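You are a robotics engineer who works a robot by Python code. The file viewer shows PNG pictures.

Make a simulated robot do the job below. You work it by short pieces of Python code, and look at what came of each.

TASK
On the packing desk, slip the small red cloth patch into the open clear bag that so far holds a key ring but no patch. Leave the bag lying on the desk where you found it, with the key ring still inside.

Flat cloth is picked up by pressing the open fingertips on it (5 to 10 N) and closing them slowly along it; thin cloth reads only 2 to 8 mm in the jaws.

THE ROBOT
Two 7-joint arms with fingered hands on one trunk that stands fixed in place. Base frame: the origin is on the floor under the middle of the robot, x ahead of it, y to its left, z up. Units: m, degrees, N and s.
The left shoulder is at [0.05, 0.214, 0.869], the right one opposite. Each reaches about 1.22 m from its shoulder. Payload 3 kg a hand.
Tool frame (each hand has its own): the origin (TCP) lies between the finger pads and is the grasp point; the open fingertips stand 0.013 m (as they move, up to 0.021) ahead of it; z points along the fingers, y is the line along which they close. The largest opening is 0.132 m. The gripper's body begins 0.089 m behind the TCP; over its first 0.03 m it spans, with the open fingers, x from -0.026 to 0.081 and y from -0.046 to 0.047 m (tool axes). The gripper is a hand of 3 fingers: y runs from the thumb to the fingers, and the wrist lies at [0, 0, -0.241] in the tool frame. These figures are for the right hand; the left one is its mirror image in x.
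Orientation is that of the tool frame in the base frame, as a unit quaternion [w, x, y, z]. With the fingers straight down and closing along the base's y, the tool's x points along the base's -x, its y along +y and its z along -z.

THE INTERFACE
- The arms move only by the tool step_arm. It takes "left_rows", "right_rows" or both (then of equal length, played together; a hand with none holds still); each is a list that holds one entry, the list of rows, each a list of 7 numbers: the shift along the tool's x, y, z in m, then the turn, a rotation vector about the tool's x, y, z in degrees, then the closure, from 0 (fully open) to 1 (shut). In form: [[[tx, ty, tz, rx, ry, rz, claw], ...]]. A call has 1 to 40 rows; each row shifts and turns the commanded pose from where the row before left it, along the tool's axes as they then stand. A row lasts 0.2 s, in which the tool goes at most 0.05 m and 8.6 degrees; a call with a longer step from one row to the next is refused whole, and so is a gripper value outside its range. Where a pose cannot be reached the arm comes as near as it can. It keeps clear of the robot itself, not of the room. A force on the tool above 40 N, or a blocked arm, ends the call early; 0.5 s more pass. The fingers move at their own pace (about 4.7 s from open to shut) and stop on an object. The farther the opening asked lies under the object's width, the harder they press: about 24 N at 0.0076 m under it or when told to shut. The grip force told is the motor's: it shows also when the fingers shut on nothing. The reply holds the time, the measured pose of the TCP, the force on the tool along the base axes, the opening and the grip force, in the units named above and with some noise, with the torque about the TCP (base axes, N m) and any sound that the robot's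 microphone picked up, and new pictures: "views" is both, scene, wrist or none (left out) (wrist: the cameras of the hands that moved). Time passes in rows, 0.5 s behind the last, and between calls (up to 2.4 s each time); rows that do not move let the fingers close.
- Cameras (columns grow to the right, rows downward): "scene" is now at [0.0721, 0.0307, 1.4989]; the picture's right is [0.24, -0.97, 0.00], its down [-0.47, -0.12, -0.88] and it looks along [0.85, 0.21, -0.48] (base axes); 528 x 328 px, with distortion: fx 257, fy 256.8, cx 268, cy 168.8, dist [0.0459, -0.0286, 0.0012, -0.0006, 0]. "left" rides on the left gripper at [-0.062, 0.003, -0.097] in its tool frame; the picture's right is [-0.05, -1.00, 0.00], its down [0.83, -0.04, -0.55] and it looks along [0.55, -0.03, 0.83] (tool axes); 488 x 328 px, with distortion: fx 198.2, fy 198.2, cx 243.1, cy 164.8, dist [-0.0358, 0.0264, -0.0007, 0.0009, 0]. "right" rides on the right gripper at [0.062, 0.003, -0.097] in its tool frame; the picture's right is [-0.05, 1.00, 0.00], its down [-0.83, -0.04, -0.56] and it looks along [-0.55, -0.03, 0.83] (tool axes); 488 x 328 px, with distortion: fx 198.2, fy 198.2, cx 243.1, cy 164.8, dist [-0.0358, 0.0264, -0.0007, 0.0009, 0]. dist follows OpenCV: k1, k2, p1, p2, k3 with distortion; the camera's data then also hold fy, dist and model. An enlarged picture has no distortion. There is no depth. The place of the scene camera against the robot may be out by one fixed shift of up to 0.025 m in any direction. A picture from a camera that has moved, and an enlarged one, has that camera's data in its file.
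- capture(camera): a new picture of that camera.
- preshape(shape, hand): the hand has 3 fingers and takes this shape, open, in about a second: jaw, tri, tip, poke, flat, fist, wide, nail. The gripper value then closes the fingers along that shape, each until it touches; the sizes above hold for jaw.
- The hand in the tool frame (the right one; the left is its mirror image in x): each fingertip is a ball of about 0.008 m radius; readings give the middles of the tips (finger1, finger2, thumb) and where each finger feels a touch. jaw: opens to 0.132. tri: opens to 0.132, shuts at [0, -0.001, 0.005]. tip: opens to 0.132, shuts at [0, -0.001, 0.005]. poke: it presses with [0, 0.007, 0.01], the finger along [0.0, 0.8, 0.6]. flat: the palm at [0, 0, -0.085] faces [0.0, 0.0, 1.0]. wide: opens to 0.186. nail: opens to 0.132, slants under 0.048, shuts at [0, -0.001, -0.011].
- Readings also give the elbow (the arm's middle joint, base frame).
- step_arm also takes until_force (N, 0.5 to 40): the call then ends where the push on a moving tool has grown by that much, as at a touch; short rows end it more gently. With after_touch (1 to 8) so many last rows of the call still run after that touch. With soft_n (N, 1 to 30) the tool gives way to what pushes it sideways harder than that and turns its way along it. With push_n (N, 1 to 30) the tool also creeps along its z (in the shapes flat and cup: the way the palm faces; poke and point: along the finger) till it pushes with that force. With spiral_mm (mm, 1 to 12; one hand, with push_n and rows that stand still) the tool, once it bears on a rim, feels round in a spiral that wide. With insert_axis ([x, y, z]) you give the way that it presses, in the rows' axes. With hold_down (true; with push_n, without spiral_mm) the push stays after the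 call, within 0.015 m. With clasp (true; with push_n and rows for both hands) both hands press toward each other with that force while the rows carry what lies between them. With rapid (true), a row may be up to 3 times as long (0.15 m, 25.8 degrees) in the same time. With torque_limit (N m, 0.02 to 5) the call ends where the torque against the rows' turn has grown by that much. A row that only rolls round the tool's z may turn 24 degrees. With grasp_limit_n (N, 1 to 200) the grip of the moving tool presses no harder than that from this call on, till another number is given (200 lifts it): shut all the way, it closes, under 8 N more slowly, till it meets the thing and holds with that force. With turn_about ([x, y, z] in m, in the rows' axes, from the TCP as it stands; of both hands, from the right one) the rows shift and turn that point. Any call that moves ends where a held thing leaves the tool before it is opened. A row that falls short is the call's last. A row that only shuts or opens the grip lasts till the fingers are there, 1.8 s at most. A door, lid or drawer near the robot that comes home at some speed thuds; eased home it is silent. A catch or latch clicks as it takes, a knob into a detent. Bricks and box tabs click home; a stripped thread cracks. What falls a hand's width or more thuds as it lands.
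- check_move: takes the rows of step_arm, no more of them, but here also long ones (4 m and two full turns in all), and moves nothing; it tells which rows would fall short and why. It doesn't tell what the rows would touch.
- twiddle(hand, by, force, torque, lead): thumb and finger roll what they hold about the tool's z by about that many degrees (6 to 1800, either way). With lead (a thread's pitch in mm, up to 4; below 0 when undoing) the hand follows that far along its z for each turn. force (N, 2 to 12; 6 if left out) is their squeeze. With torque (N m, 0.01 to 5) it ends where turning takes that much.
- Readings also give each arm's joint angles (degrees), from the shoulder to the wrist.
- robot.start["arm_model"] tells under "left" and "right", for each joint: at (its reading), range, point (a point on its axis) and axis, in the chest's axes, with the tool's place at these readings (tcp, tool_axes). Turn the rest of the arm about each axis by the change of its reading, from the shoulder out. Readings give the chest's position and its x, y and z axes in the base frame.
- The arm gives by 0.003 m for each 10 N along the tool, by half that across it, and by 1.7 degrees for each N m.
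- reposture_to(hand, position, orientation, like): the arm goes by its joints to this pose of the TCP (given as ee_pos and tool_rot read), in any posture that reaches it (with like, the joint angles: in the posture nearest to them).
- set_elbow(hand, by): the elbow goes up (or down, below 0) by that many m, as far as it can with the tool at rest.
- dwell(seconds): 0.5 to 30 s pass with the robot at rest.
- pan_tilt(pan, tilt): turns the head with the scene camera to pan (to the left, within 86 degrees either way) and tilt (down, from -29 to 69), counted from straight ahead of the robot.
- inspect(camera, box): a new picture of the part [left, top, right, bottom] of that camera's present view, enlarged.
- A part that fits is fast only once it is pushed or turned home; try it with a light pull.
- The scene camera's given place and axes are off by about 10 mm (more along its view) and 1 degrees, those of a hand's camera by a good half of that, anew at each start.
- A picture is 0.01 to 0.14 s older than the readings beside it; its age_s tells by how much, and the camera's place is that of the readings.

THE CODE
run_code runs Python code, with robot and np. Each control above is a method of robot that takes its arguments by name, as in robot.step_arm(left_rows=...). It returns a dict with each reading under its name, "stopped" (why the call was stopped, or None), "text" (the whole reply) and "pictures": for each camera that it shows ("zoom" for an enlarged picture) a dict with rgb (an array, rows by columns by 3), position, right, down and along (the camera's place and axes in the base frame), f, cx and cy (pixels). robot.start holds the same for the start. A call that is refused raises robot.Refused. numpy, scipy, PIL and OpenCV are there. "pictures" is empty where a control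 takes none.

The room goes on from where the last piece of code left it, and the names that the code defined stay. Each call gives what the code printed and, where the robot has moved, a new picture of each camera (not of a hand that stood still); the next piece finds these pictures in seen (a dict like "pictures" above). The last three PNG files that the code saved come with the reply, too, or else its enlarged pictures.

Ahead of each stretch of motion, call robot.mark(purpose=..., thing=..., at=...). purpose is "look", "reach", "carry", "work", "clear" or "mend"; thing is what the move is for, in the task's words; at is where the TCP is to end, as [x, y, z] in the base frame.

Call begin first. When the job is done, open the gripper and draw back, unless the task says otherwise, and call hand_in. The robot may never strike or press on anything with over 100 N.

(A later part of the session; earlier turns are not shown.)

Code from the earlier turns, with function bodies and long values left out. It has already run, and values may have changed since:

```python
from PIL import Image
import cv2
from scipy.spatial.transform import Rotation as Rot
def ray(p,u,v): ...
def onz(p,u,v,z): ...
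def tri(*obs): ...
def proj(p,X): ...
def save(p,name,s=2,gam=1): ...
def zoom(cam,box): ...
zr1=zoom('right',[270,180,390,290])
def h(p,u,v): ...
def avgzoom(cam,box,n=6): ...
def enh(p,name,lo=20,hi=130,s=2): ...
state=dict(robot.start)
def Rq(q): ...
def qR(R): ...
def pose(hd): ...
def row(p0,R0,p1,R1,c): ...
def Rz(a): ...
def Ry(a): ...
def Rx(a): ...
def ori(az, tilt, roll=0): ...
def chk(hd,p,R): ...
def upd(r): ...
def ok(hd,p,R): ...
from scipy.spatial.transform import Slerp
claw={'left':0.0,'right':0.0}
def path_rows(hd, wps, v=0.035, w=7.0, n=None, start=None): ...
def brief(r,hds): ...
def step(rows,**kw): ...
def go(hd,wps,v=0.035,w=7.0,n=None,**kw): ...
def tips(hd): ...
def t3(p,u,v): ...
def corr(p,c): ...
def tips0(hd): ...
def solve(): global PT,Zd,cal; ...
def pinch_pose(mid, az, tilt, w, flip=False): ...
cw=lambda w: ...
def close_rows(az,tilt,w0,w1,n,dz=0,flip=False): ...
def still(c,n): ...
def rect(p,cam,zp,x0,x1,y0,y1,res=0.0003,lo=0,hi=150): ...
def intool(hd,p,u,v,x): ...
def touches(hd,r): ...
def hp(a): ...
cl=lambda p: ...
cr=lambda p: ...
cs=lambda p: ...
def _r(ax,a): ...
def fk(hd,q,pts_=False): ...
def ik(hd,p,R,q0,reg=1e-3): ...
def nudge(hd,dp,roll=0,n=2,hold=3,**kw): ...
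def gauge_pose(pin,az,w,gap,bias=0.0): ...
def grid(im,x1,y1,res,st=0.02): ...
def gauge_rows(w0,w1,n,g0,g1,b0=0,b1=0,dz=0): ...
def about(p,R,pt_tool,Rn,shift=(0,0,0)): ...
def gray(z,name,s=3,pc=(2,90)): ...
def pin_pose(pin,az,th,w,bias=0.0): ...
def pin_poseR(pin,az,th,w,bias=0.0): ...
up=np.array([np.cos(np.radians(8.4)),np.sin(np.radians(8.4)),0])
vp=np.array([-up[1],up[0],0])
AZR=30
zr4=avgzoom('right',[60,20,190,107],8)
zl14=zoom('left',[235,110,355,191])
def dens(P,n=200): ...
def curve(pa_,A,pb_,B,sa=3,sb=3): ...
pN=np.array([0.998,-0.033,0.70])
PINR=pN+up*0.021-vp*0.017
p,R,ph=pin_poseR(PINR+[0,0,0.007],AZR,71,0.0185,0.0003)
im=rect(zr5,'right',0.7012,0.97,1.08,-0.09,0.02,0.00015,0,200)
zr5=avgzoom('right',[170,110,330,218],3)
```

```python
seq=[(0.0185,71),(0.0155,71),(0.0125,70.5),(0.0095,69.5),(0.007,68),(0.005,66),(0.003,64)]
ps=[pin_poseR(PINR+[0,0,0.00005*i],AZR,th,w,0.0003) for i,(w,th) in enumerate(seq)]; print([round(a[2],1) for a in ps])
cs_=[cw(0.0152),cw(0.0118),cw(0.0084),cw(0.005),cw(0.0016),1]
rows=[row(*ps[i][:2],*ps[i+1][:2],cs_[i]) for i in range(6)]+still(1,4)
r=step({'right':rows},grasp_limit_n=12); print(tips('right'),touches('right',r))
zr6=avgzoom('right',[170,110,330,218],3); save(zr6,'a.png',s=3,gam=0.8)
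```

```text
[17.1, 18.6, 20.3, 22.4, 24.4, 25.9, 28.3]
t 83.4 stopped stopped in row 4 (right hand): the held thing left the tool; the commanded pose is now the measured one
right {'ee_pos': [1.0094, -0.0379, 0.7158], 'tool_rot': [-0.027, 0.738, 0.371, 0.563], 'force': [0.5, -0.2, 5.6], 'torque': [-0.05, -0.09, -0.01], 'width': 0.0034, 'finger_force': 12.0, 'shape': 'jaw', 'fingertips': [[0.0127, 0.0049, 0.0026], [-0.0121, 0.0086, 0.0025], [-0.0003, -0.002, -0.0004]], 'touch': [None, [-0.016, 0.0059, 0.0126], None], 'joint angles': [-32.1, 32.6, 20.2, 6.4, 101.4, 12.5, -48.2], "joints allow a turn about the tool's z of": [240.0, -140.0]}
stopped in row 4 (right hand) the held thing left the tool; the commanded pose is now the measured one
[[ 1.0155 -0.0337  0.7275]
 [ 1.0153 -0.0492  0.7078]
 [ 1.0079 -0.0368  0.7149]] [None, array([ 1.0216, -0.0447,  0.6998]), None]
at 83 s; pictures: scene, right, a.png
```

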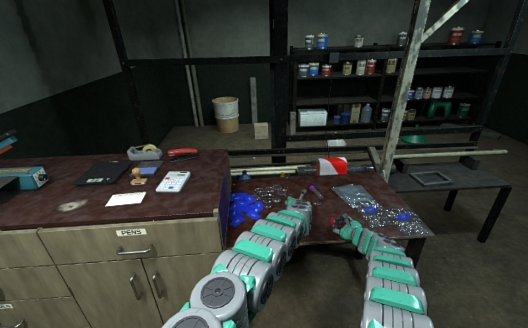

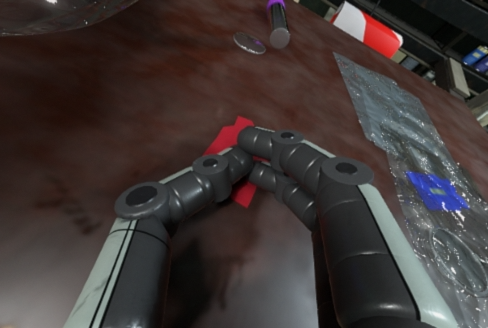

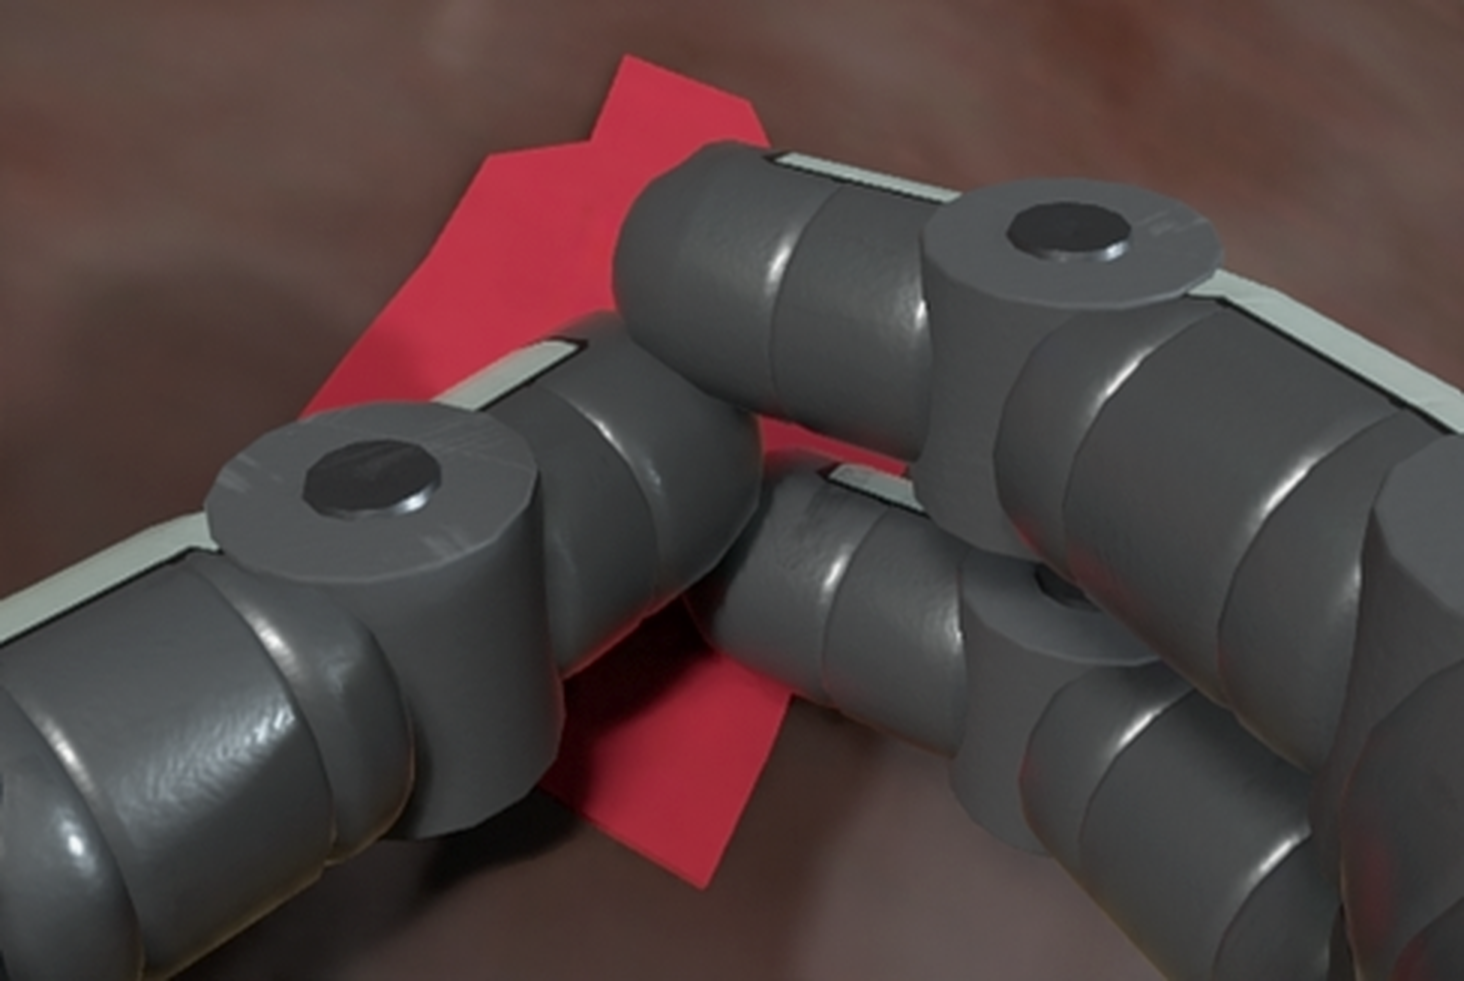

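```python
sc2=cs(robot.start['pictures']['scene'])
print(onz(sc2,226,248.5,0.70),onz(sc2,432,232,0.70), onz(*h(cr(zr1),0,43),0.70),onz(*h(cr(zr1),250,3),0.70))
p0,R0=pose('right'); c0=claw['right']; print(c0)
ft=state['right_fingertips'][1]
Rn=Rot.from_rotvec(np.radians(-1.5)*np.array([-0.5,0.866,0])).as_matrix()@R0@Rz(4)
p,R=about(p0,R0,ft,Rn,(0,0,-0.0008))
robot.mark(purpose='mend',thing='turn the red patch crosswise for a longer pinch',at=[float(x) for x in p+[-0.048,-0.002,0]])
r=go('right',[(p,R,1.0)],n=3); print(tips('right'),np.degrees(np.arccos(-pose('right')[1][2,2])))
if r['right_force'][2]>1.5:
    r=nudge('right',[-0.048,-0.002,0],0,n=10,hold=2)
zr6=avgzoom('right',[140,90,360,238],3); save(zr6,'a.png',s=2,gam=0.8)
```

```text
[0.7616184  0.39971298 0.7       ] [ 1.05474586 -0.43235627  0.7       ] [ 0.9514811  -0.17438908  0.7       ] [ 0.92263995 -0.08074585  0.7       ]
1.0
t 84.5 stopped None
right {'ee_pos': [1.0103, -0.0372, 0.7166], 'tool_rot': [-0.046, 0.743, 0.341, 0.574], 'force': [1.0, -1.6, 6.7], 'torque': [-0.08, -0.11, 0.02], 'width': 0.0, 'finger_force': 11.8, 'shape': 'jaw', 'fingertips': [[0.0117, 0.0037, 0.007], [-0.012, 0.0074, 0.0072], [-0.0004, -0.0031, 0.0051]], 'touch': [None, [-0.0148, 0.0071, 0.0156], None], 'joint angles': [-33.1, 32.9, 20.8, 6.4, 105.2, 12.9, -47.2], "joints allow a turn about the tool's z of": [240.0, -140.0]}
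[[ 1.0194 -0.0315  0.7258]
 [ 1.0191 -0.045   0.706 ]
 [ 1.0127 -0.0327  0.7135]] 70.32014208889959
t 87.2 stopped None
right {'ee_pos': [0.9638, -0.0403, 0.718], 'tool_rot': [-0.046, 0.742, 0.341, 0.575], 'force': [1.6, -0.8, 5.1], 'mean force': [1.49, -0.47, 6.51], 'torque': [-0.09, -0.09, -0.03], 'width': 0.0, 'finger_force': 12.2, 'shape': 'jaw', 'fingertips': [[0.0123, 0.0031, 0.0069], [-0.0123, 0.0057, 0.0057], [0.0002, -0.0009, 0.0027]], 'touch': [None, [-0.0118, 0.0036, 0.01], None], 'joint angles': [-44.1, 31.3, 28.8, 9.0, 106.4, 14.5, -55.5], "joints allow a turn about the tool's z of": [260.0, -140.0]}
[[ 0.9725 -0.0339  0.7276]
 [ 0.9704 -0.0476  0.7071]
 [ 0.9655 -0.0383  0.717 ]] [None, array([ 0.9728, -0.0438,  0.7054]), None]
at 88 s; pictures: scene, right, a.png
```

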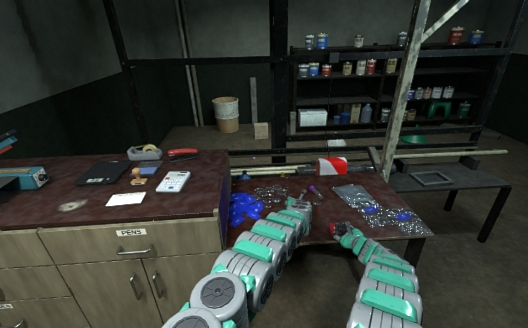

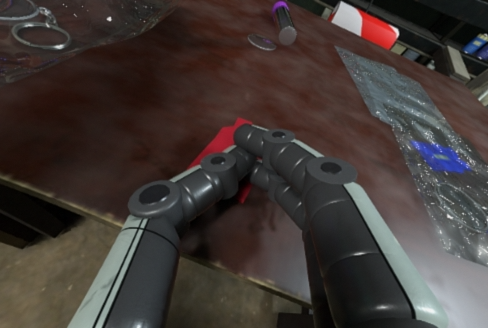

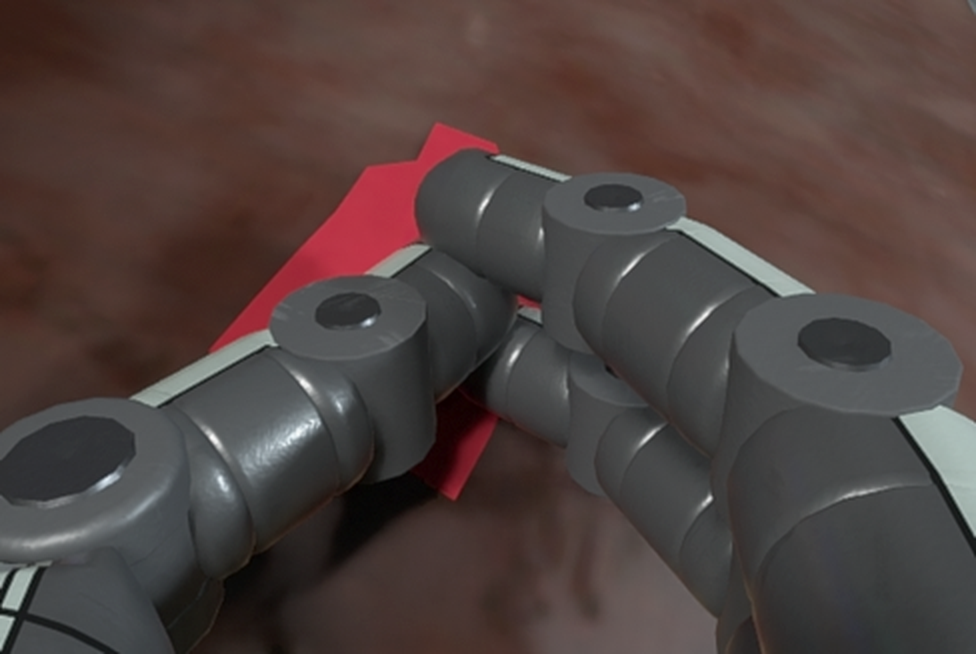

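```python
pFL=onz(*h(cr(zr6),437,124),0.7012); pNR=onz(*h(cr(zr6),456,499),0.7012)
a0=np.arctan2(-0.0058+0.0527,1.062-1.0008); a1=np.arctan2(*(pFL-pNR)[1::-1]); ap=np.radians(8.4)+a1-a0; print(pFL,pNR,np.degrees(ap),np.linalg.norm(pFL-pNR))
up=np.array([np.cos(ap),np.sin(ap),0]); vp=np.array([-up[1],up[0],0])
pN=pNR+vp*0.02; pN[2]=0.70
PINR=pN+up*0.044-vp*0.015
for az in (50,55,60):
    print(az,[ (ok('right',*pin_poseR(PINR,az,th,w)[:2]),ik('right',*pin_poseR(PINR,az,th,w)[:2],state['right_joint angles'])) for th,w in ((67,0.033),(60,0.003))])
AZR=55
p,R,ph=pin_poseR(PINR+[0,0,0.007],AZR,67.5,0.033,0.0003)
robot.mark(purpose='mend',thing='pinch the red patch along its diagonal',at=[float(x) for x in p-[0,0,0.007]])
p0,R0=pose('right')
r=go('right',[(p0+[0,0,0.014],R0,1.0),((p0+p)/2+[0,0,0.014],Slerp([0,1],Rot.from_matrix([R0,R]))(0.5).as_matrix(),cw(0.033)),(p+[0,0,0.002],R,cw(0.033))],v=0.007,w=4); print(tips('right'))
def topview(x1=1.04,y1=0.02):
    global zr5
    zr5=avgzoom('right',[130,85,370,247],3); save(zr5,'a.png',s=2,gam=0.8)
    im=rect(zr5,'right',0.7012,x1-0.11,x1,y1-0.11,y1,0.00015,0,200)
    for T in tips('right')[1:]: cv2.circle(im,(int((y1-T[1])/0.00015),int((x1-T[0])/0.00015)),6,(0,255,0),2)
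    Image.fromarray(grid(im,x1,y1,0.00015,0.01)).save('b.png')
topview()
```

```text
[ 1.01071055 -0.00662173  0.7012    ] [ 0.95149345 -0.05366736  0.7012    ] 9.40135502366913 0.07563038586448757
50 [(True, (array([  0.6,  31.1,   1.8,   7.8,  88.7,  16.1, -38. ]), 0.0)), (True, (array([  0.7,  31.5,   1.3,   5.4,  72.5,  15.6, -36.6]), 0.0))]
55 [(True, (array([  2.4,  32.8,   1.5,   4.8,  80.6,  18.1, -29.8]), 0.0)), (True, (array([  1.7,  33.7,   1.5,   1.5,  65.6,  18.6, -28.8]), 0.0))]
60 [(True, (array([  3.1,  36.2,   1.8,  -1. ,  72.4,  21.1, -17. ]), 0.0)), (False, (array([  2.3,  36.9,   1.8,  -3.7,  60.8,  21.8, -20.3]), 0.0074))]
t 93.5 stopped None
right {'ee_pos': [0.9691, -0.0267, 0.7197], 'tool_rot': [-0.208, 0.694, 0.46, 0.513], 'force': [0.2, -0.7, 0.7], 'torque': [0.03, 0.02, 0.0], 'width': 0.0337, 'finger_force': 0.0, 'shape': 'jaw', 'fingertips': [[0.0117, 0.0244, 0.0045], [-0.0123, 0.0243, 0.0049], [-0.0002, -0.026, 0.0043]], 'joint angles': [-12.0, 33.8, 11.3, 3.1, 80.5, 20.5, -26.3], "joints allow a turn about the tool's z of": [200.0, -150.0]}
[[ 0.9928 -0.0303  0.733 ]
 [ 0.9917 -0.0401  0.7111]
 [ 0.9492 -0.0108  0.7131]]
at 94 s; pictures: scene, right, a.png, b.png
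```

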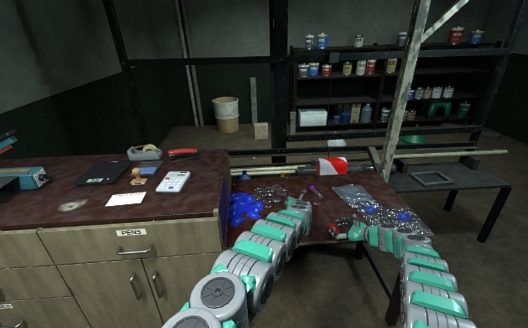

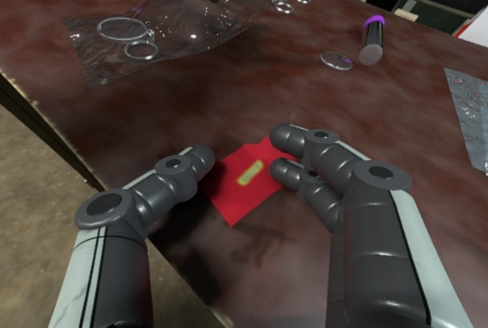

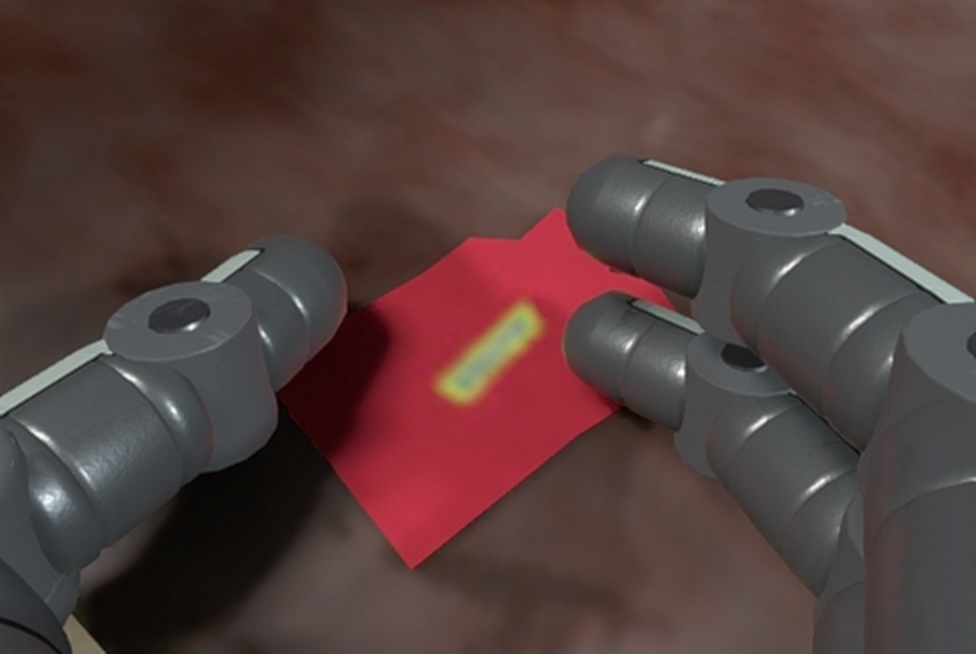

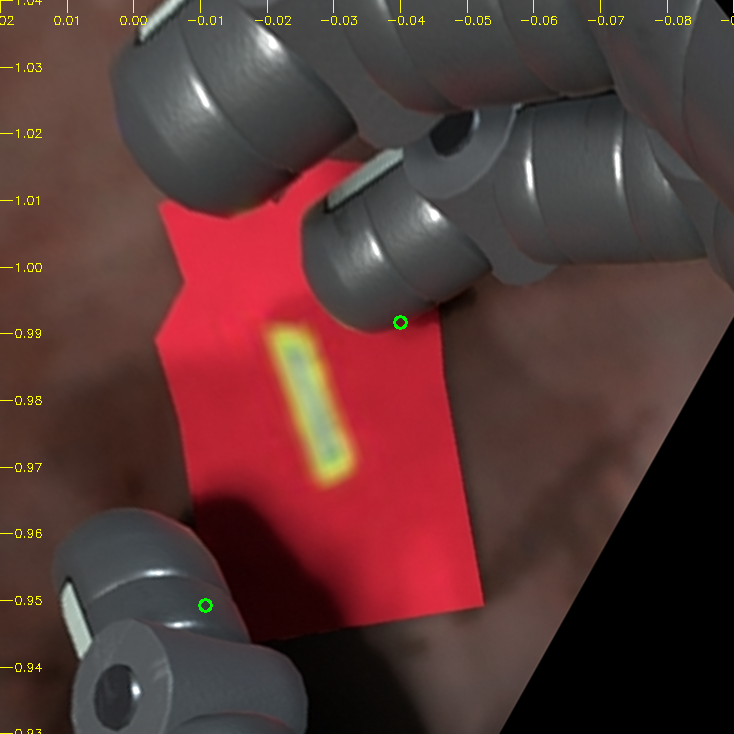

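```python
AZR=57
p0,R0=pose('right')
mid=np.array([0.9708,-0.0287])
p,R,ph=pin_poseR([0,0,0.70],AZR,67.5,0.030,0.0003)
F=np.array([-0.0113,0.030/2+0.0087,0.0047]); T=np.array([-0.0005,-(0.015+0.0085),0.0042])
m=p+R@(F+T)/2; PINR=np.r_[mid-m[:2],0.70]; p,R,ph=pin_poseR(PINR,AZR,67.5,0.030,0.0003); print(PINR,p)
rows=path_rows('right',[(p+[0,0,0.004],R,cw(0.030))],n=3); rows=[a[:6]+[cw(0.030)] for a in rows]; claw['right']=cw(0.030)
rows+=path_rows('right',[(p-[0,0,0.0015],R,cw(0.030))],n=4,start=(p+[0,0,0.004],R))+still(cw(0.030),3)
r=step({'right':rows}); print(tips('right'),touches('right',r)); topview()
```

```text
[ 0.99123137 -0.04168975  0.7       ] [ 0.96856804 -0.02953869  0.71470522]
t 95.7 stopped None
right {'ee_pos': [0.9691, -0.0311, 0.7161], 'tool_rot': [-0.207, 0.68, 0.475, 0.518], 'force': [0.8, 0.7, 2.6], 'mean force': [-0.26, 0.1, 3.12], 'torque': [0.04, 0.04, -0.02], 'width': 0.0304, 'finger_force': 0.1, 'shape': 'jaw', 'fingertips': [[0.0112, 0.0226, 0.005], [-0.0122, 0.0228, 0.0046], [0.0002, -0.0235, 0.0039]], 'touch': [None, None, [-0.005, -0.0267, 0.0142]], 'joint angles': [-8.4, 34.4, 9.2, 2.4, 80.2, 20.8, -27.3], "joints allow a turn about the tool's z of": [200.0, -150.0]}
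[[ 0.9912 -0.0328  0.7291]
 [ 0.9909 -0.0434  0.7082]
 [ 0.9508 -0.0171  0.7099]] [None, None, array([ 0.9533, -0.0099,  0.7006])]
at 96 s; pictures: scene, right, a.png, b.png
```

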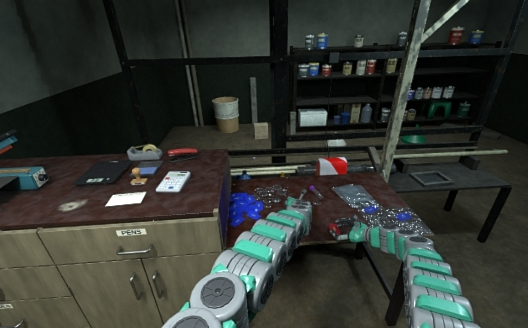

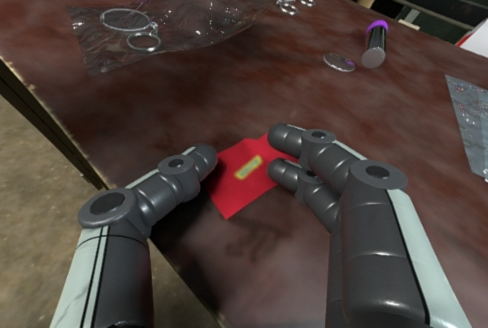

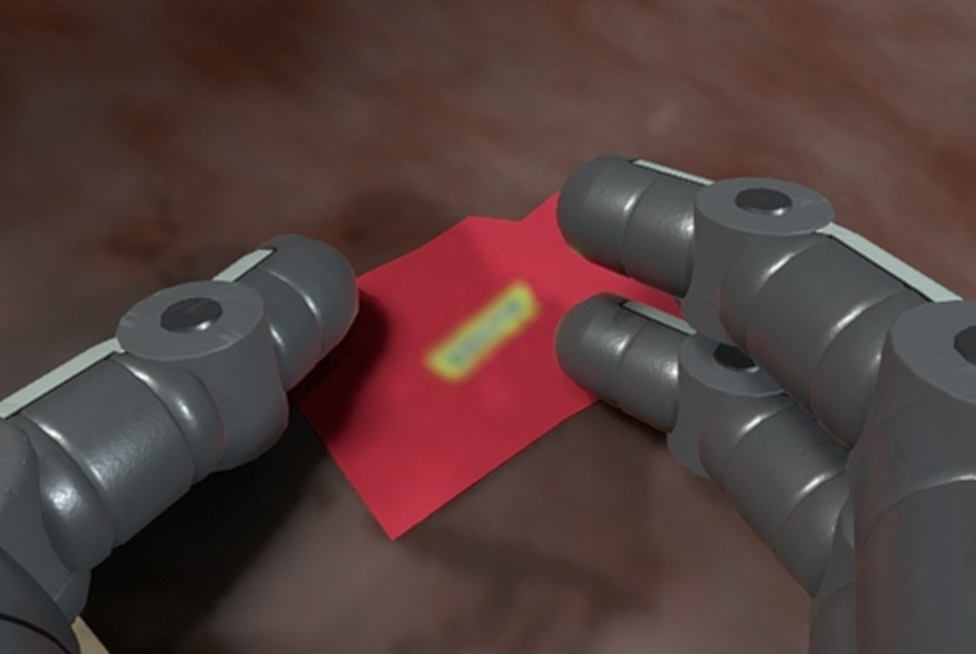

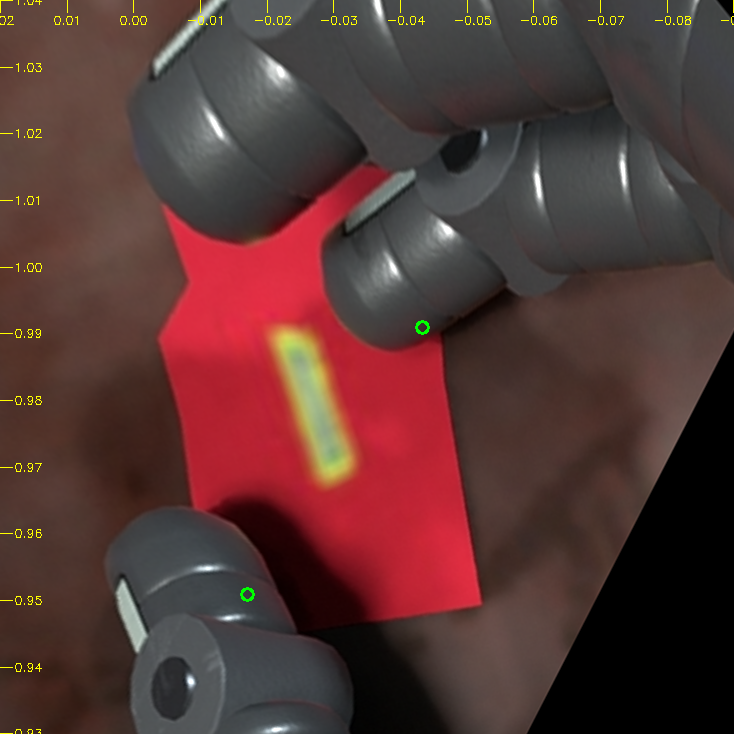

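```python
robot.mark(purpose='work',thing='pinch up the red cloth patch',at=[0.979,-0.036,0.717])
d=pose('right')[1].T@np.array([0,0,-0.0009]); c0=claw['right']
seq=[(0.030,67.5),(0.0265,67.5),(0.023,67.5),(0.0195,67.5)]
ps=[pin_poseR(PINR,AZR,th,w,0.0003) for (w,th) in seq]
rows=[[*map(float,d),0,0,0.3,c0]]+still(c0,1)+[row(*ps[i][:2],*ps[i+1][:2],cw(seq[i+1][0])) for i in range(3)]
r=step({'right':rows}); print(tips('right'),touches('right',r))
zr6=avgzoom('right',[170,110,330,218],2); save(zr6,'a.png',s=2,gam=0.8)
```

```text
t 97.3 stopped stopped in row 5 (right hand): the held thing left the tool; the commanded pose is now the measured one
right {'ee_pos': [0.9739, -0.0322, 0.7156], 'tool_rot': [-0.192, 0.668, 0.494, 0.523], 'force': [-0.8, 0.2, 2.4], 'torque': [-0.04, -0.05, 0.0], 'width': 0.0185, 'finger_force': 0.1, 'shape': 'jaw', 'fingertips': [[0.0117, 0.017, 0.0052], [-0.0115, 0.0183, 0.0051], [-0.0002, -0.0183, 0.004]], 'joint angles': [-4.6, 34.7, 6.8, 1.8, 78.5, 20.4, -28.6], "joints allow a turn about the tool's z of": [200.0, -150.0]}
stopped in row 5 (right hand) the held thing left the tool; the commanded pose is now the measured one
[[ 0.9908 -0.0303  0.7284]
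 [ 0.9926 -0.0416  0.7082]
 [ 0.9602 -0.0212  0.7091]] []
at 97 s; pictures: scene, right, a.png
```

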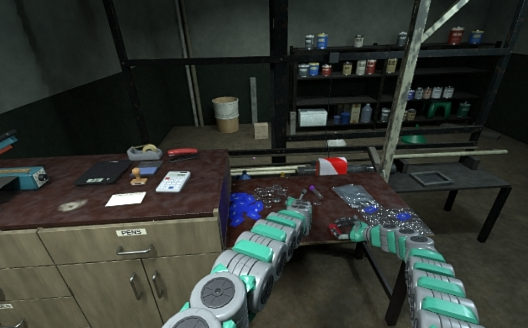

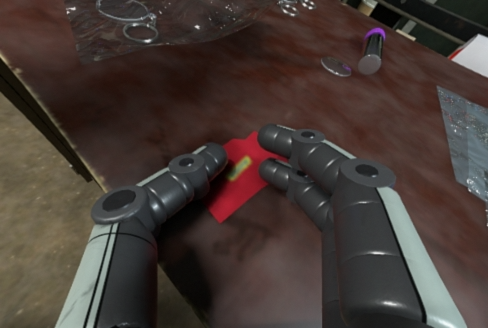

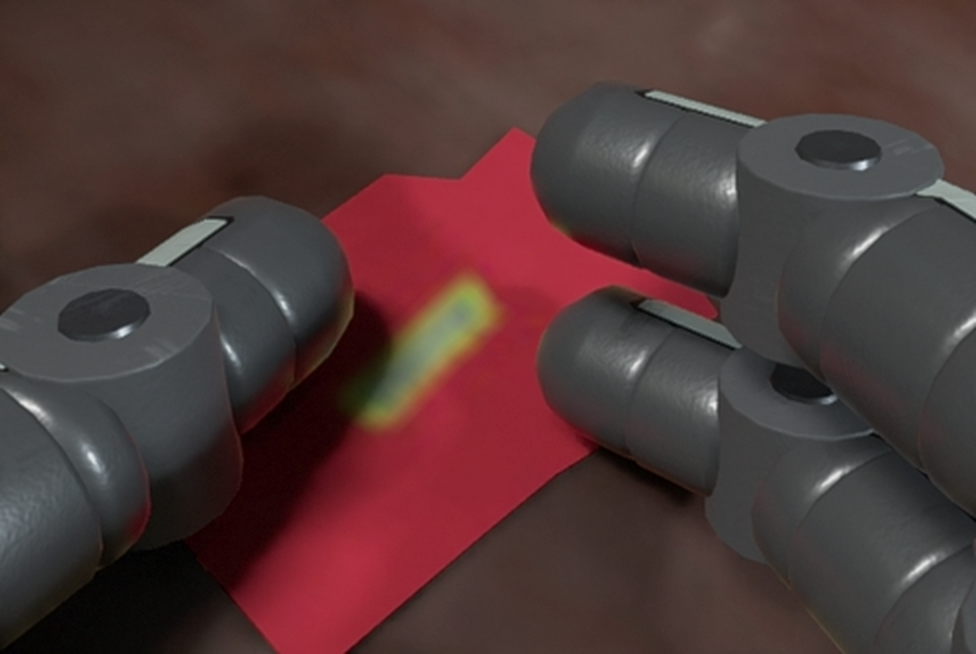

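```python
ze=avgzoom('right',[0,70,150,200],3); save(ze,'a.png',s=2,gam=0.6)
zs4=avgzoom('scene',[300,205,380,255],3); save(zs4,'b.png',s=2,gam=0.6)
ze2=avgzoom('right',[150,240,280,328],3); save(ze2,'c.png',s=2,gam=0.6)
```

```text
at 97 s; pictures: a.png, b.png, c.png
```

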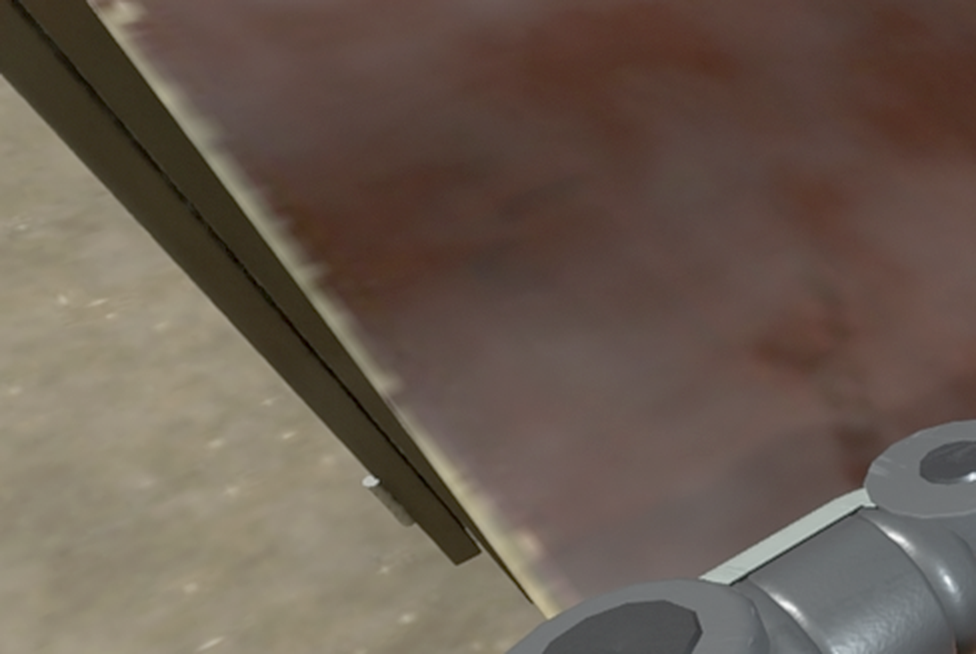

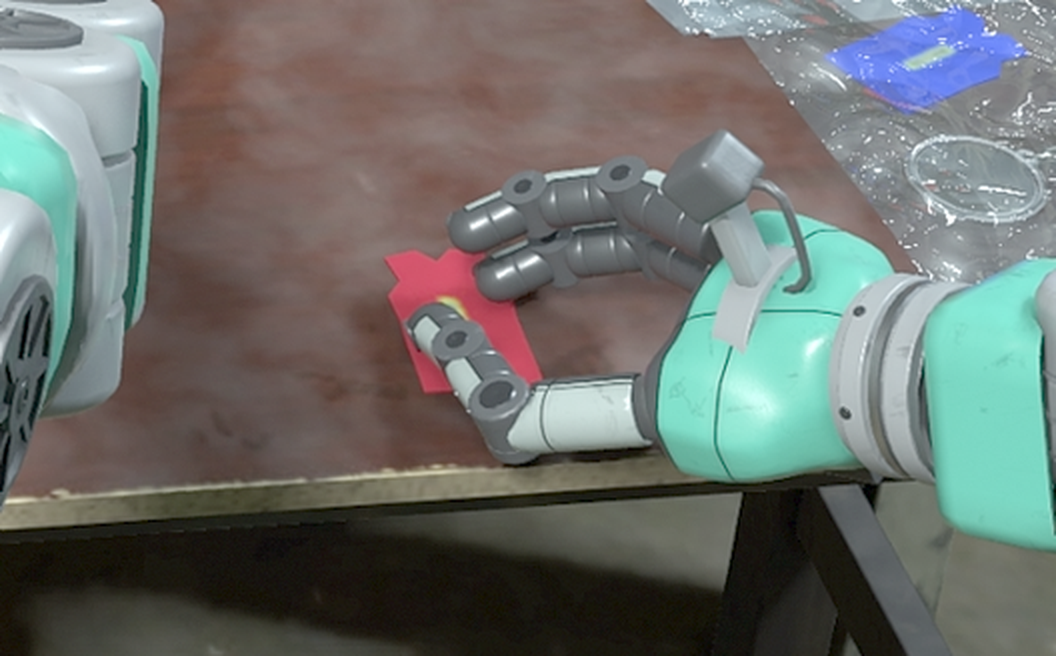

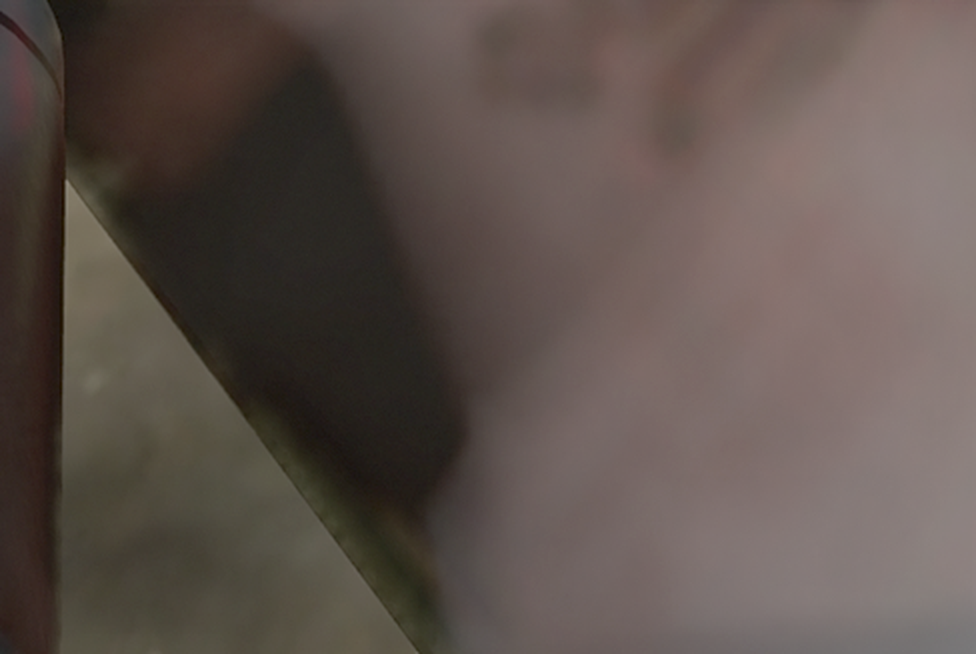

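```python
E=[onz(*h(cr(ze),90,0),0.70),onz(*h(cr(ze),547,618),0.70),onz(*h(cr(ze2),68,180),0.70),onz(*h(cr(ze2),418,652),0.70)]
print(np.round(E,4)); print(onz(*h(cs(zs4),0,507),0.70),onz(*h(cs(zs4),400,475),0.70),onz(*h(cs(zs4),660,457),0.70))
for k,uv in {'NL':(423,393),'FL':(384,258)}.items(): print(k,onz(*h(cs(zs4),*uv),0.7012))
e=E[0]-E[3]; e/=np.linalg.norm(e); nE=np.array([e[1],-e[0],0]); dE=nE@(E[1]+E[2])/2; print(np.degrees(np.arctan2(nE[1],nE[0])),dE)
pN=np.array([0.9465,-0.0322,0.70]); print('inside by',nE@pN-dE)
def flat_ori(az,pitch=0): # fingers on top, thumb below, camera on the left
    return ori(az,90-pitch,90)
print(flat_ori(55).round(2))
shift=-nE*(nE@pN-dE+0.024); print(shift)
GP=pN+shift+up*0.012
for az in (45,55):
    for pt in (0,10):
        print(az,pt,ik('right',GP,flat_ori(az,pt),state['right_joint angles']),chk('right',GP,flat_ori(az,pt))['text'].split('\n')[0])
```

```text
[[ 0.8628  0.0987  0.7   ]
 [ 0.9002 -0.0162  0.7   ]
 [ 0.9151 -0.0618  0.7   ]
 [ 0.9259 -0.0948  0.7   ]]
[0.85605635 0.10994476 0.7       ] [ 0.89842469 -0.01252164  0.7       ] [ 0.92502293 -0.09310987  0.7       ]
NL [ 0.93673902 -0.01826494  0.7012    ]
FL [ 1.00153538 -0.00283247  0.7012    ]
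18.049420314222946 0.8509195536211689
inside by 0.03902606428709732
[[-0.82 -0.    0.57]
 [ 0.57  0.    0.82]
 [-0.    1.   -0.  ]]
[-0.05992453 -0.01952782 -0.        ]
45 0 (array([ -16.8,   32.1,   16.7,   13.8,  116.7,   26.4, -152.1]), 0.0) every row is in reach
45 10 (array([ -20.6,   29.9,   20. ,   14.4,  106.5,   22.6, -148.2]), 0.0) every row is in reach
55 0 (array([   2.8,   33.3,    4.6,   11. ,  109.7,   25.9, -145.3]), 0.0) every row is in reach
55 10 (array([  -6.2,   31.1,   10.8,   12. ,   99.8,   23.6, -140.8]), 0.0) every row is in reach
at 97 s; pictures: scene
```

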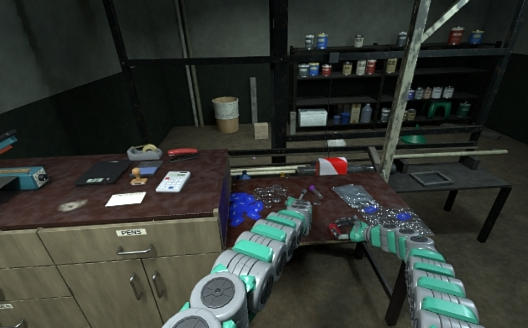

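```python
topview(1.03,0.02)
```

```text
at 97 s; pictures: a.png, b.png
```

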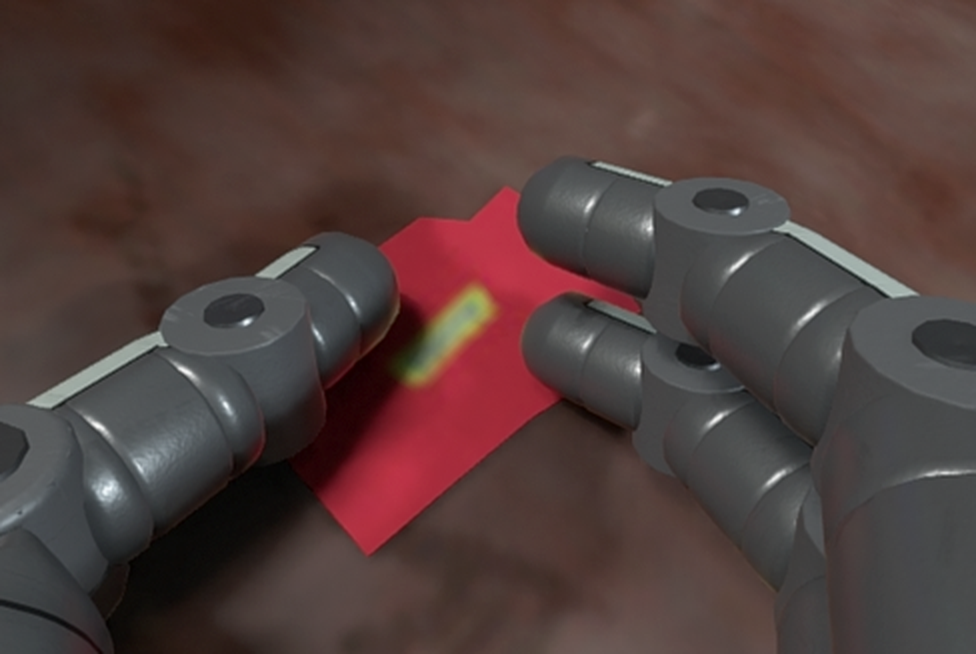

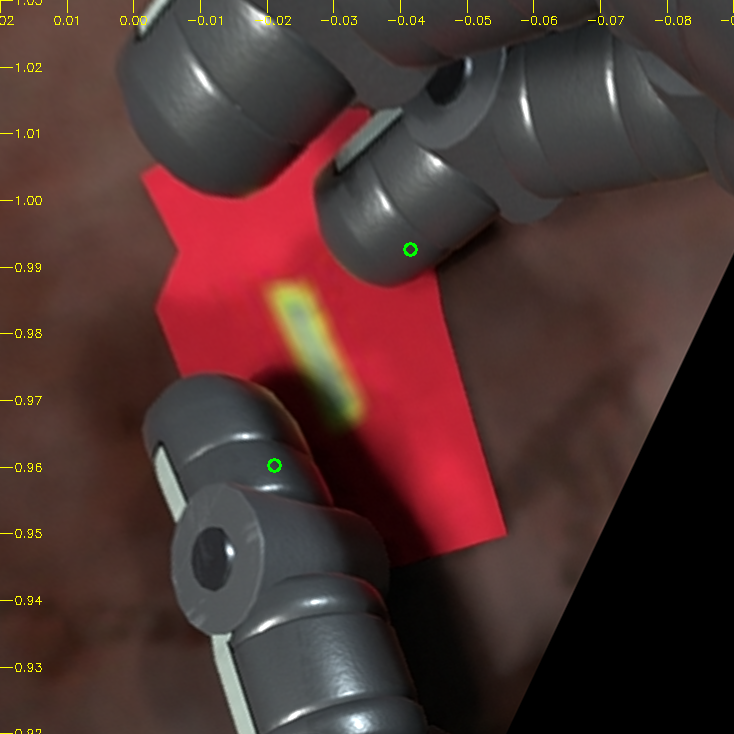

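```python
p0,R0=pose('right'); c0=claw['right']; ft=state['right_fingertips'][1]
Rn=Rot.from_rotvec(np.radians(-3.0)*(Rz(AZR)@[0,1,0])).as_matrix()@R0@Rz(7)
p,R=about(p0,R0,ft,Rn,(0,0,-0.001))
robot.mark(purpose='mend',thing='slide the red patch to the desk edge for a flat grip',at=[float(x) for x in p-nE*0.06])
r=go('right',[(p,R,c0)],n=3); print(tips('right'),np.degrees(np.arccos(-pose('right')[1][2,2])))
if r['right_force'][2]>1.5:
    p0,R0=pose('right')
    r=go('right',[(p0-nE*0.060,R0,c0)],n=12); print(tips('right'))
zs4=avgzoom('scene',[315,215,365,250],3); save(zs4,'c.png',s=2,gam=0.6)
topview(0.97,0.0)
```

```text
t 98.3 stopped None
right {'ee_pos': [0.9741, -0.0329, 0.7165], 'tool_rot': [-0.233, 0.683, 0.446, 0.529], 'force': [-0.1, 0.2, 3.3], 'torque': [-0.05, -0.09, 0.02], 'width': 0.0197, 'finger_force': 0.1, 'shape': 'jaw', 'fingertips': [[0.0117, 0.017, 0.0052], [-0.012, 0.0194, 0.0048], [-0.0001, -0.0191, 0.0039]], 'joint angles': [-2.8, 35.3, 5.8, 1.3, 81.6, 20.7, -23.1], "joints allow a turn about the tool's z of": [190.0, -150.0]}
[[ 0.9918 -0.0329  0.7283]
 [ 0.9927 -0.043   0.7067]
 [ 0.9598 -0.0204  0.7122]] 70.64446010547995
t 100.9 stopped None
right {'ee_pos': [0.9169, -0.0499, 0.7189], 'tool_rot': [-0.231, 0.682, 0.447, 0.53], 'force': [0.1, 0.1, 4.1], 'torque': [-0.01, -0.09, 0.0], 'width': 0.0194, 'finger_force': 0.1, 'shape': 'jaw', 'fingertips': [[0.0117, 0.017, 0.0052], [-0.0126, 0.0185, 0.0048], [-0.0001, -0.0191, 0.0039]], 'joint angles': [-7.8, 30.0, 11.2, 10.3, 87.1, 21.2, -47.2], "joints allow a turn about the tool's z of": [220.0, -140.0]}
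[[ 0.9346 -0.0499  0.7308]
 [ 0.9347 -0.0598  0.7085]
 [ 0.9026 -0.0374  0.7145]]
at 101 s; pictures: scene, right, c.png, a.png, b.png
```

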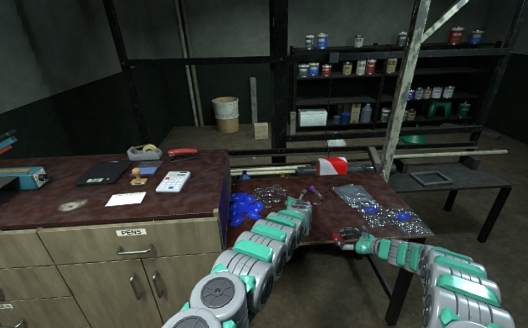

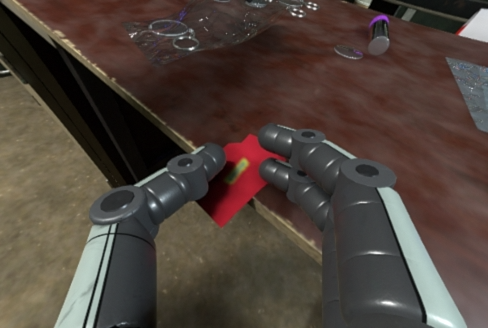

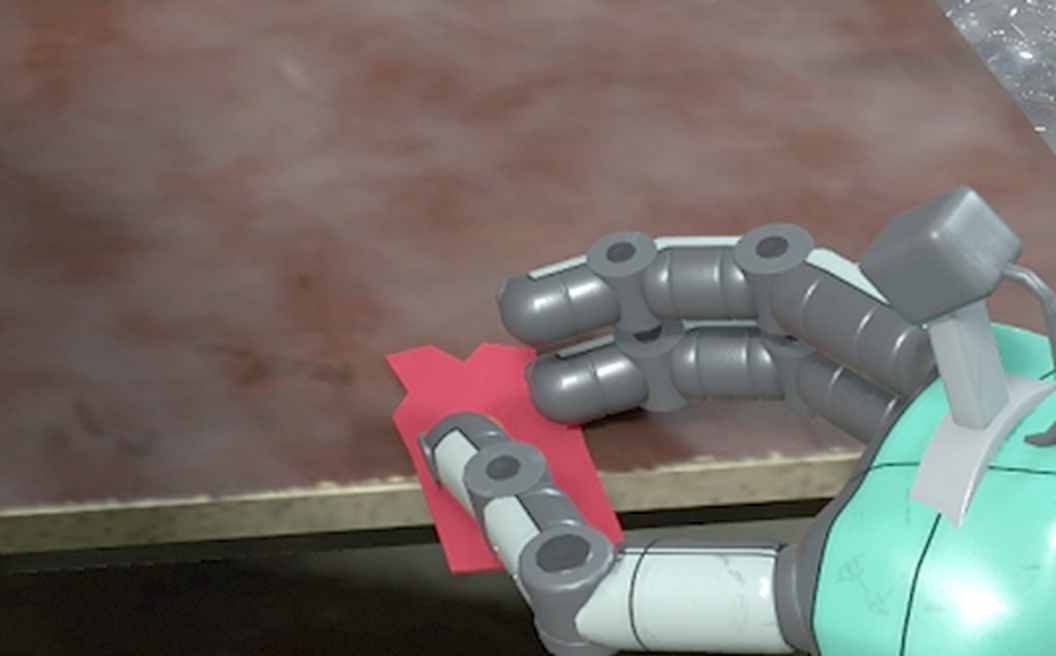

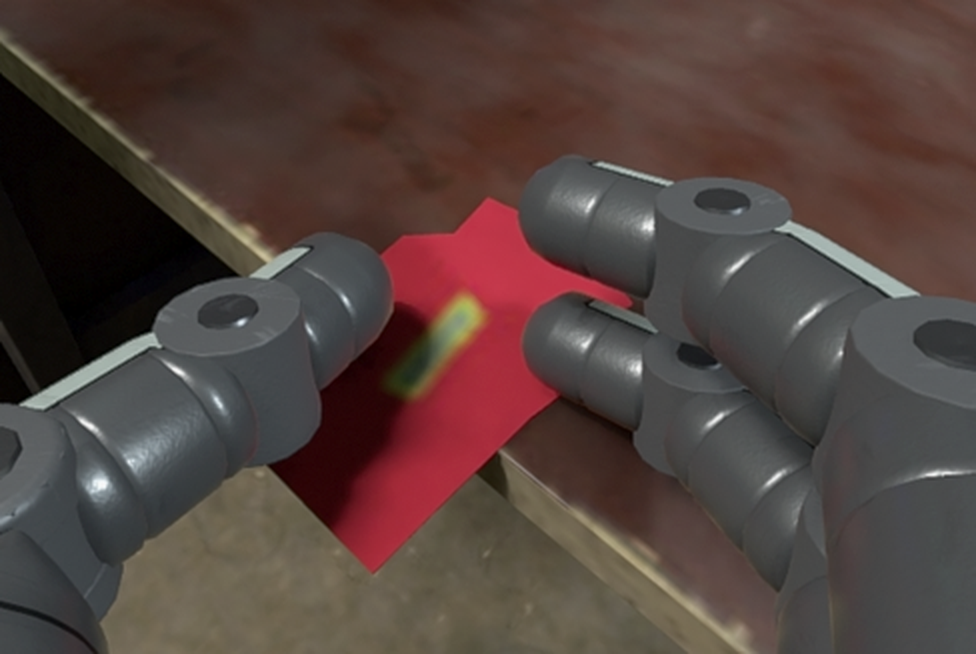

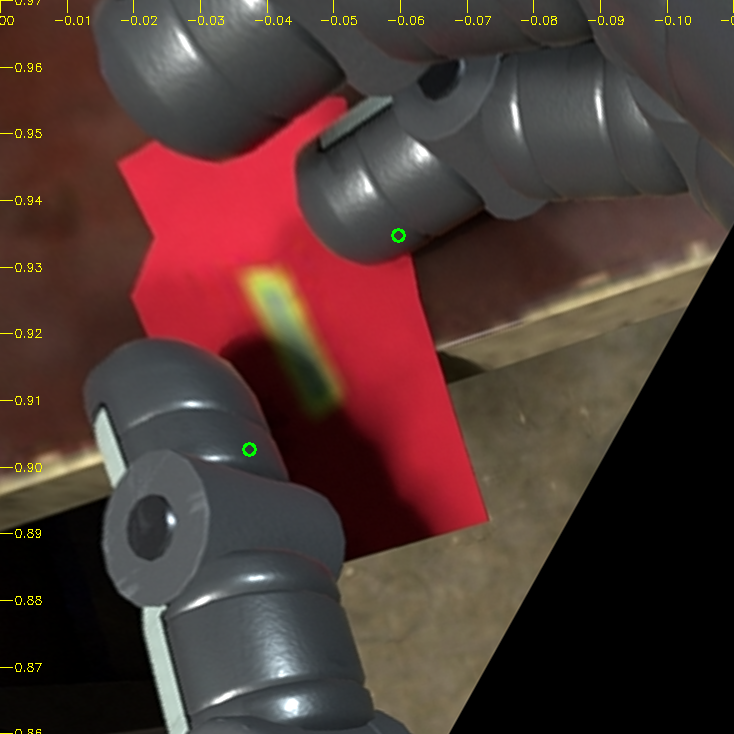

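```python
def maxx(hd,y,z,R,q0):
    q=np.array(q0,float); best=None
    for x in np.arange(0.80,1.02,0.02):
        q,e=ik(hd,np.array([x,y,z]),R,q)
        if e>0.001: break
        best=(round(x,2),q)
    return best
for az in (50,70,90):
    for th in (35,50,65):
        print('R',az,th,maxx('right',0.10,0.86,ori(az,th,150),[0,20,0,12,60,22,-40]))
for az in (-50,-70,-90):
    for th in (70,90,110):
        print('L',az,th,maxx('left',0.13,0.87,ori(az,th,28),[10,25,0,12,80,22,10]))
```

```text
R 50 35 (np.float64(0.94), array([-13.3,  29.5,   0.7,  -2.4,  21.6,  24.4,  20.8]))
R 50 50 (np.float64(0.98), array([-10.3,  28.8,   0.9,   1.5,  39.1,  17.7,   4.4]))
R 50 65 (np.float64(1.0), array([ -8.5,  28.7,   1.2,   4.6,  68.8,  14.1, -24.7]))
R 70 35 (np.float64(0.88), array([-9.2, 26.2, -0.5,  2.9, 31.4, 24.4, -4.6]))
R 70 50 (np.float64(0.92), array([ -6.4,  28.7,   0.6,   1.3,  47.5,  23.3, -14.4]))
R 70 65 (np.float64(0.94), array([ -4.2,  30.7,   1.3,   1.2,  65.9,  22.5, -27.3]))
R 90 35 (np.float64(0.84), array([ -9.3,  29. ,   0.8,  -2. ,  34.7,  31.5, -17.4]))
R 90 50 (np.float64(0.84), array([ -2.3,  27.9,  -1.1,   2.4,  50.3,  28.2, -29.7]))
R 90 65 (np.float64(0.84), array([  1.8,  29.1,  -1.5,   3.6,  65.8,  28. , -40.1]))
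L -50 70 (np.float64(1.0), array([  9.9,  28.5,   1.1,   5.6,  76.9,  19.4, -37.1]))
L -50 90 (np.float64(1.0), array([ 10.9,  31.3,   1.4,   5.8, 102.9,  22.3, -57.8]))
L -50 110 (np.float64(0.98), array([ 10.6,  35.8,   1.1,   3.4, 122.2,  26.4, -66.9]))
L -70 70 (np.float64(0.92), array([ 16.4,  30. ,  -0.4,   2.9,  71.1,  27.3, -37.5]))
L -70 90 (np.float64(0.92), array([ 15.5,  34.2,   1.5,   0.8,  91.1,  29.5, -43.9]))
L -70 110 (np.float64(0.88), array([ 19.5,  35. ,  -1.3,   4.6, 107.8,  32.7, -60.6]))
L -90 70 (np.float64(0.82), array([ 22.2,  30.1,  -2.8,   2.3,  67. ,  34. , -43. ]))
L -90 90 (np.float64(0.8), array([ 26. ,  32.6,  -3.7,   3.1,  82.4,  35.7, -49.4]))
L -90 110 None
at 101 s; pictures: none, as the robot has not moved
```

```python
pN=np.array([0.8868,-0.0537,0.70]); up=np.array([np.cos(np.radians(16)),np.sin(np.radians(16)),0])
GP=pN+up*0.007
for az in (16,22):
    for roll in (90,270):
        for pt in (5,15):
            R=ori(az,90-pt,roll)
            print(az,roll,pt,ik('right',GP,R,state['right_joint angles']),chk('right',GP,R)['text'].split('\n')[0])
print(state['left_joint angles'],fk('left',state['left_joint angles'],True)[2][-6:].round(3))
```

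```text
16 90 5 (array([ -43.8,   28.8,   29.4,   18.1,  146.5,   22.4, -172. ]), 0.0) every row is in reach
16 90 15 (array([ -46.8,   26.5,   32.9,   17.6,  139.5,   16.7, -172. ]), 0.0) every row is in reach
16 270 5 (array([-33.8,  28.1,  23. ,  20. , 150.7,  23.6,   3.1]), 0.0) every row is in reach
16 270 15 (array([-33.2,  25.7,  24. ,  20.4, 148.3,  18.5,   0.6]), 0.0) every row is in reach
22 90 5 (array([ -36.3,   28.7,   26.6,   18.5,  138.3,   23. , -170.1]), 0.0) every row is in reach
22 90 15 (array([ -35.5,   26.2,   27.4,   18.9,  133.6,   17.8, -171.4]), 0.0) every row is in reach
22 270 5 (array([-28.9,  28.2,  21.7,  19.7, 141.9,  23.6,   6.2]), 0.0) every row is in reach
22 270 15 (array([-28.8,  25.9,  22.6,  20.1, 138.6,  18.5,   5.4]), 0.0) every row is in reach
[-6.3, 30.3, -2.2, 6.5, 96.4, -7.7, -24.0] [[0.594 0.128 0.997]
 [0.661 0.115 0.963]
 [0.718 0.104 0.933]
 [0.785 0.102 0.898]
 [0.852 0.11  0.863]
 [1.06  0.166 0.753]]
at 101 s; pictures: scene
```

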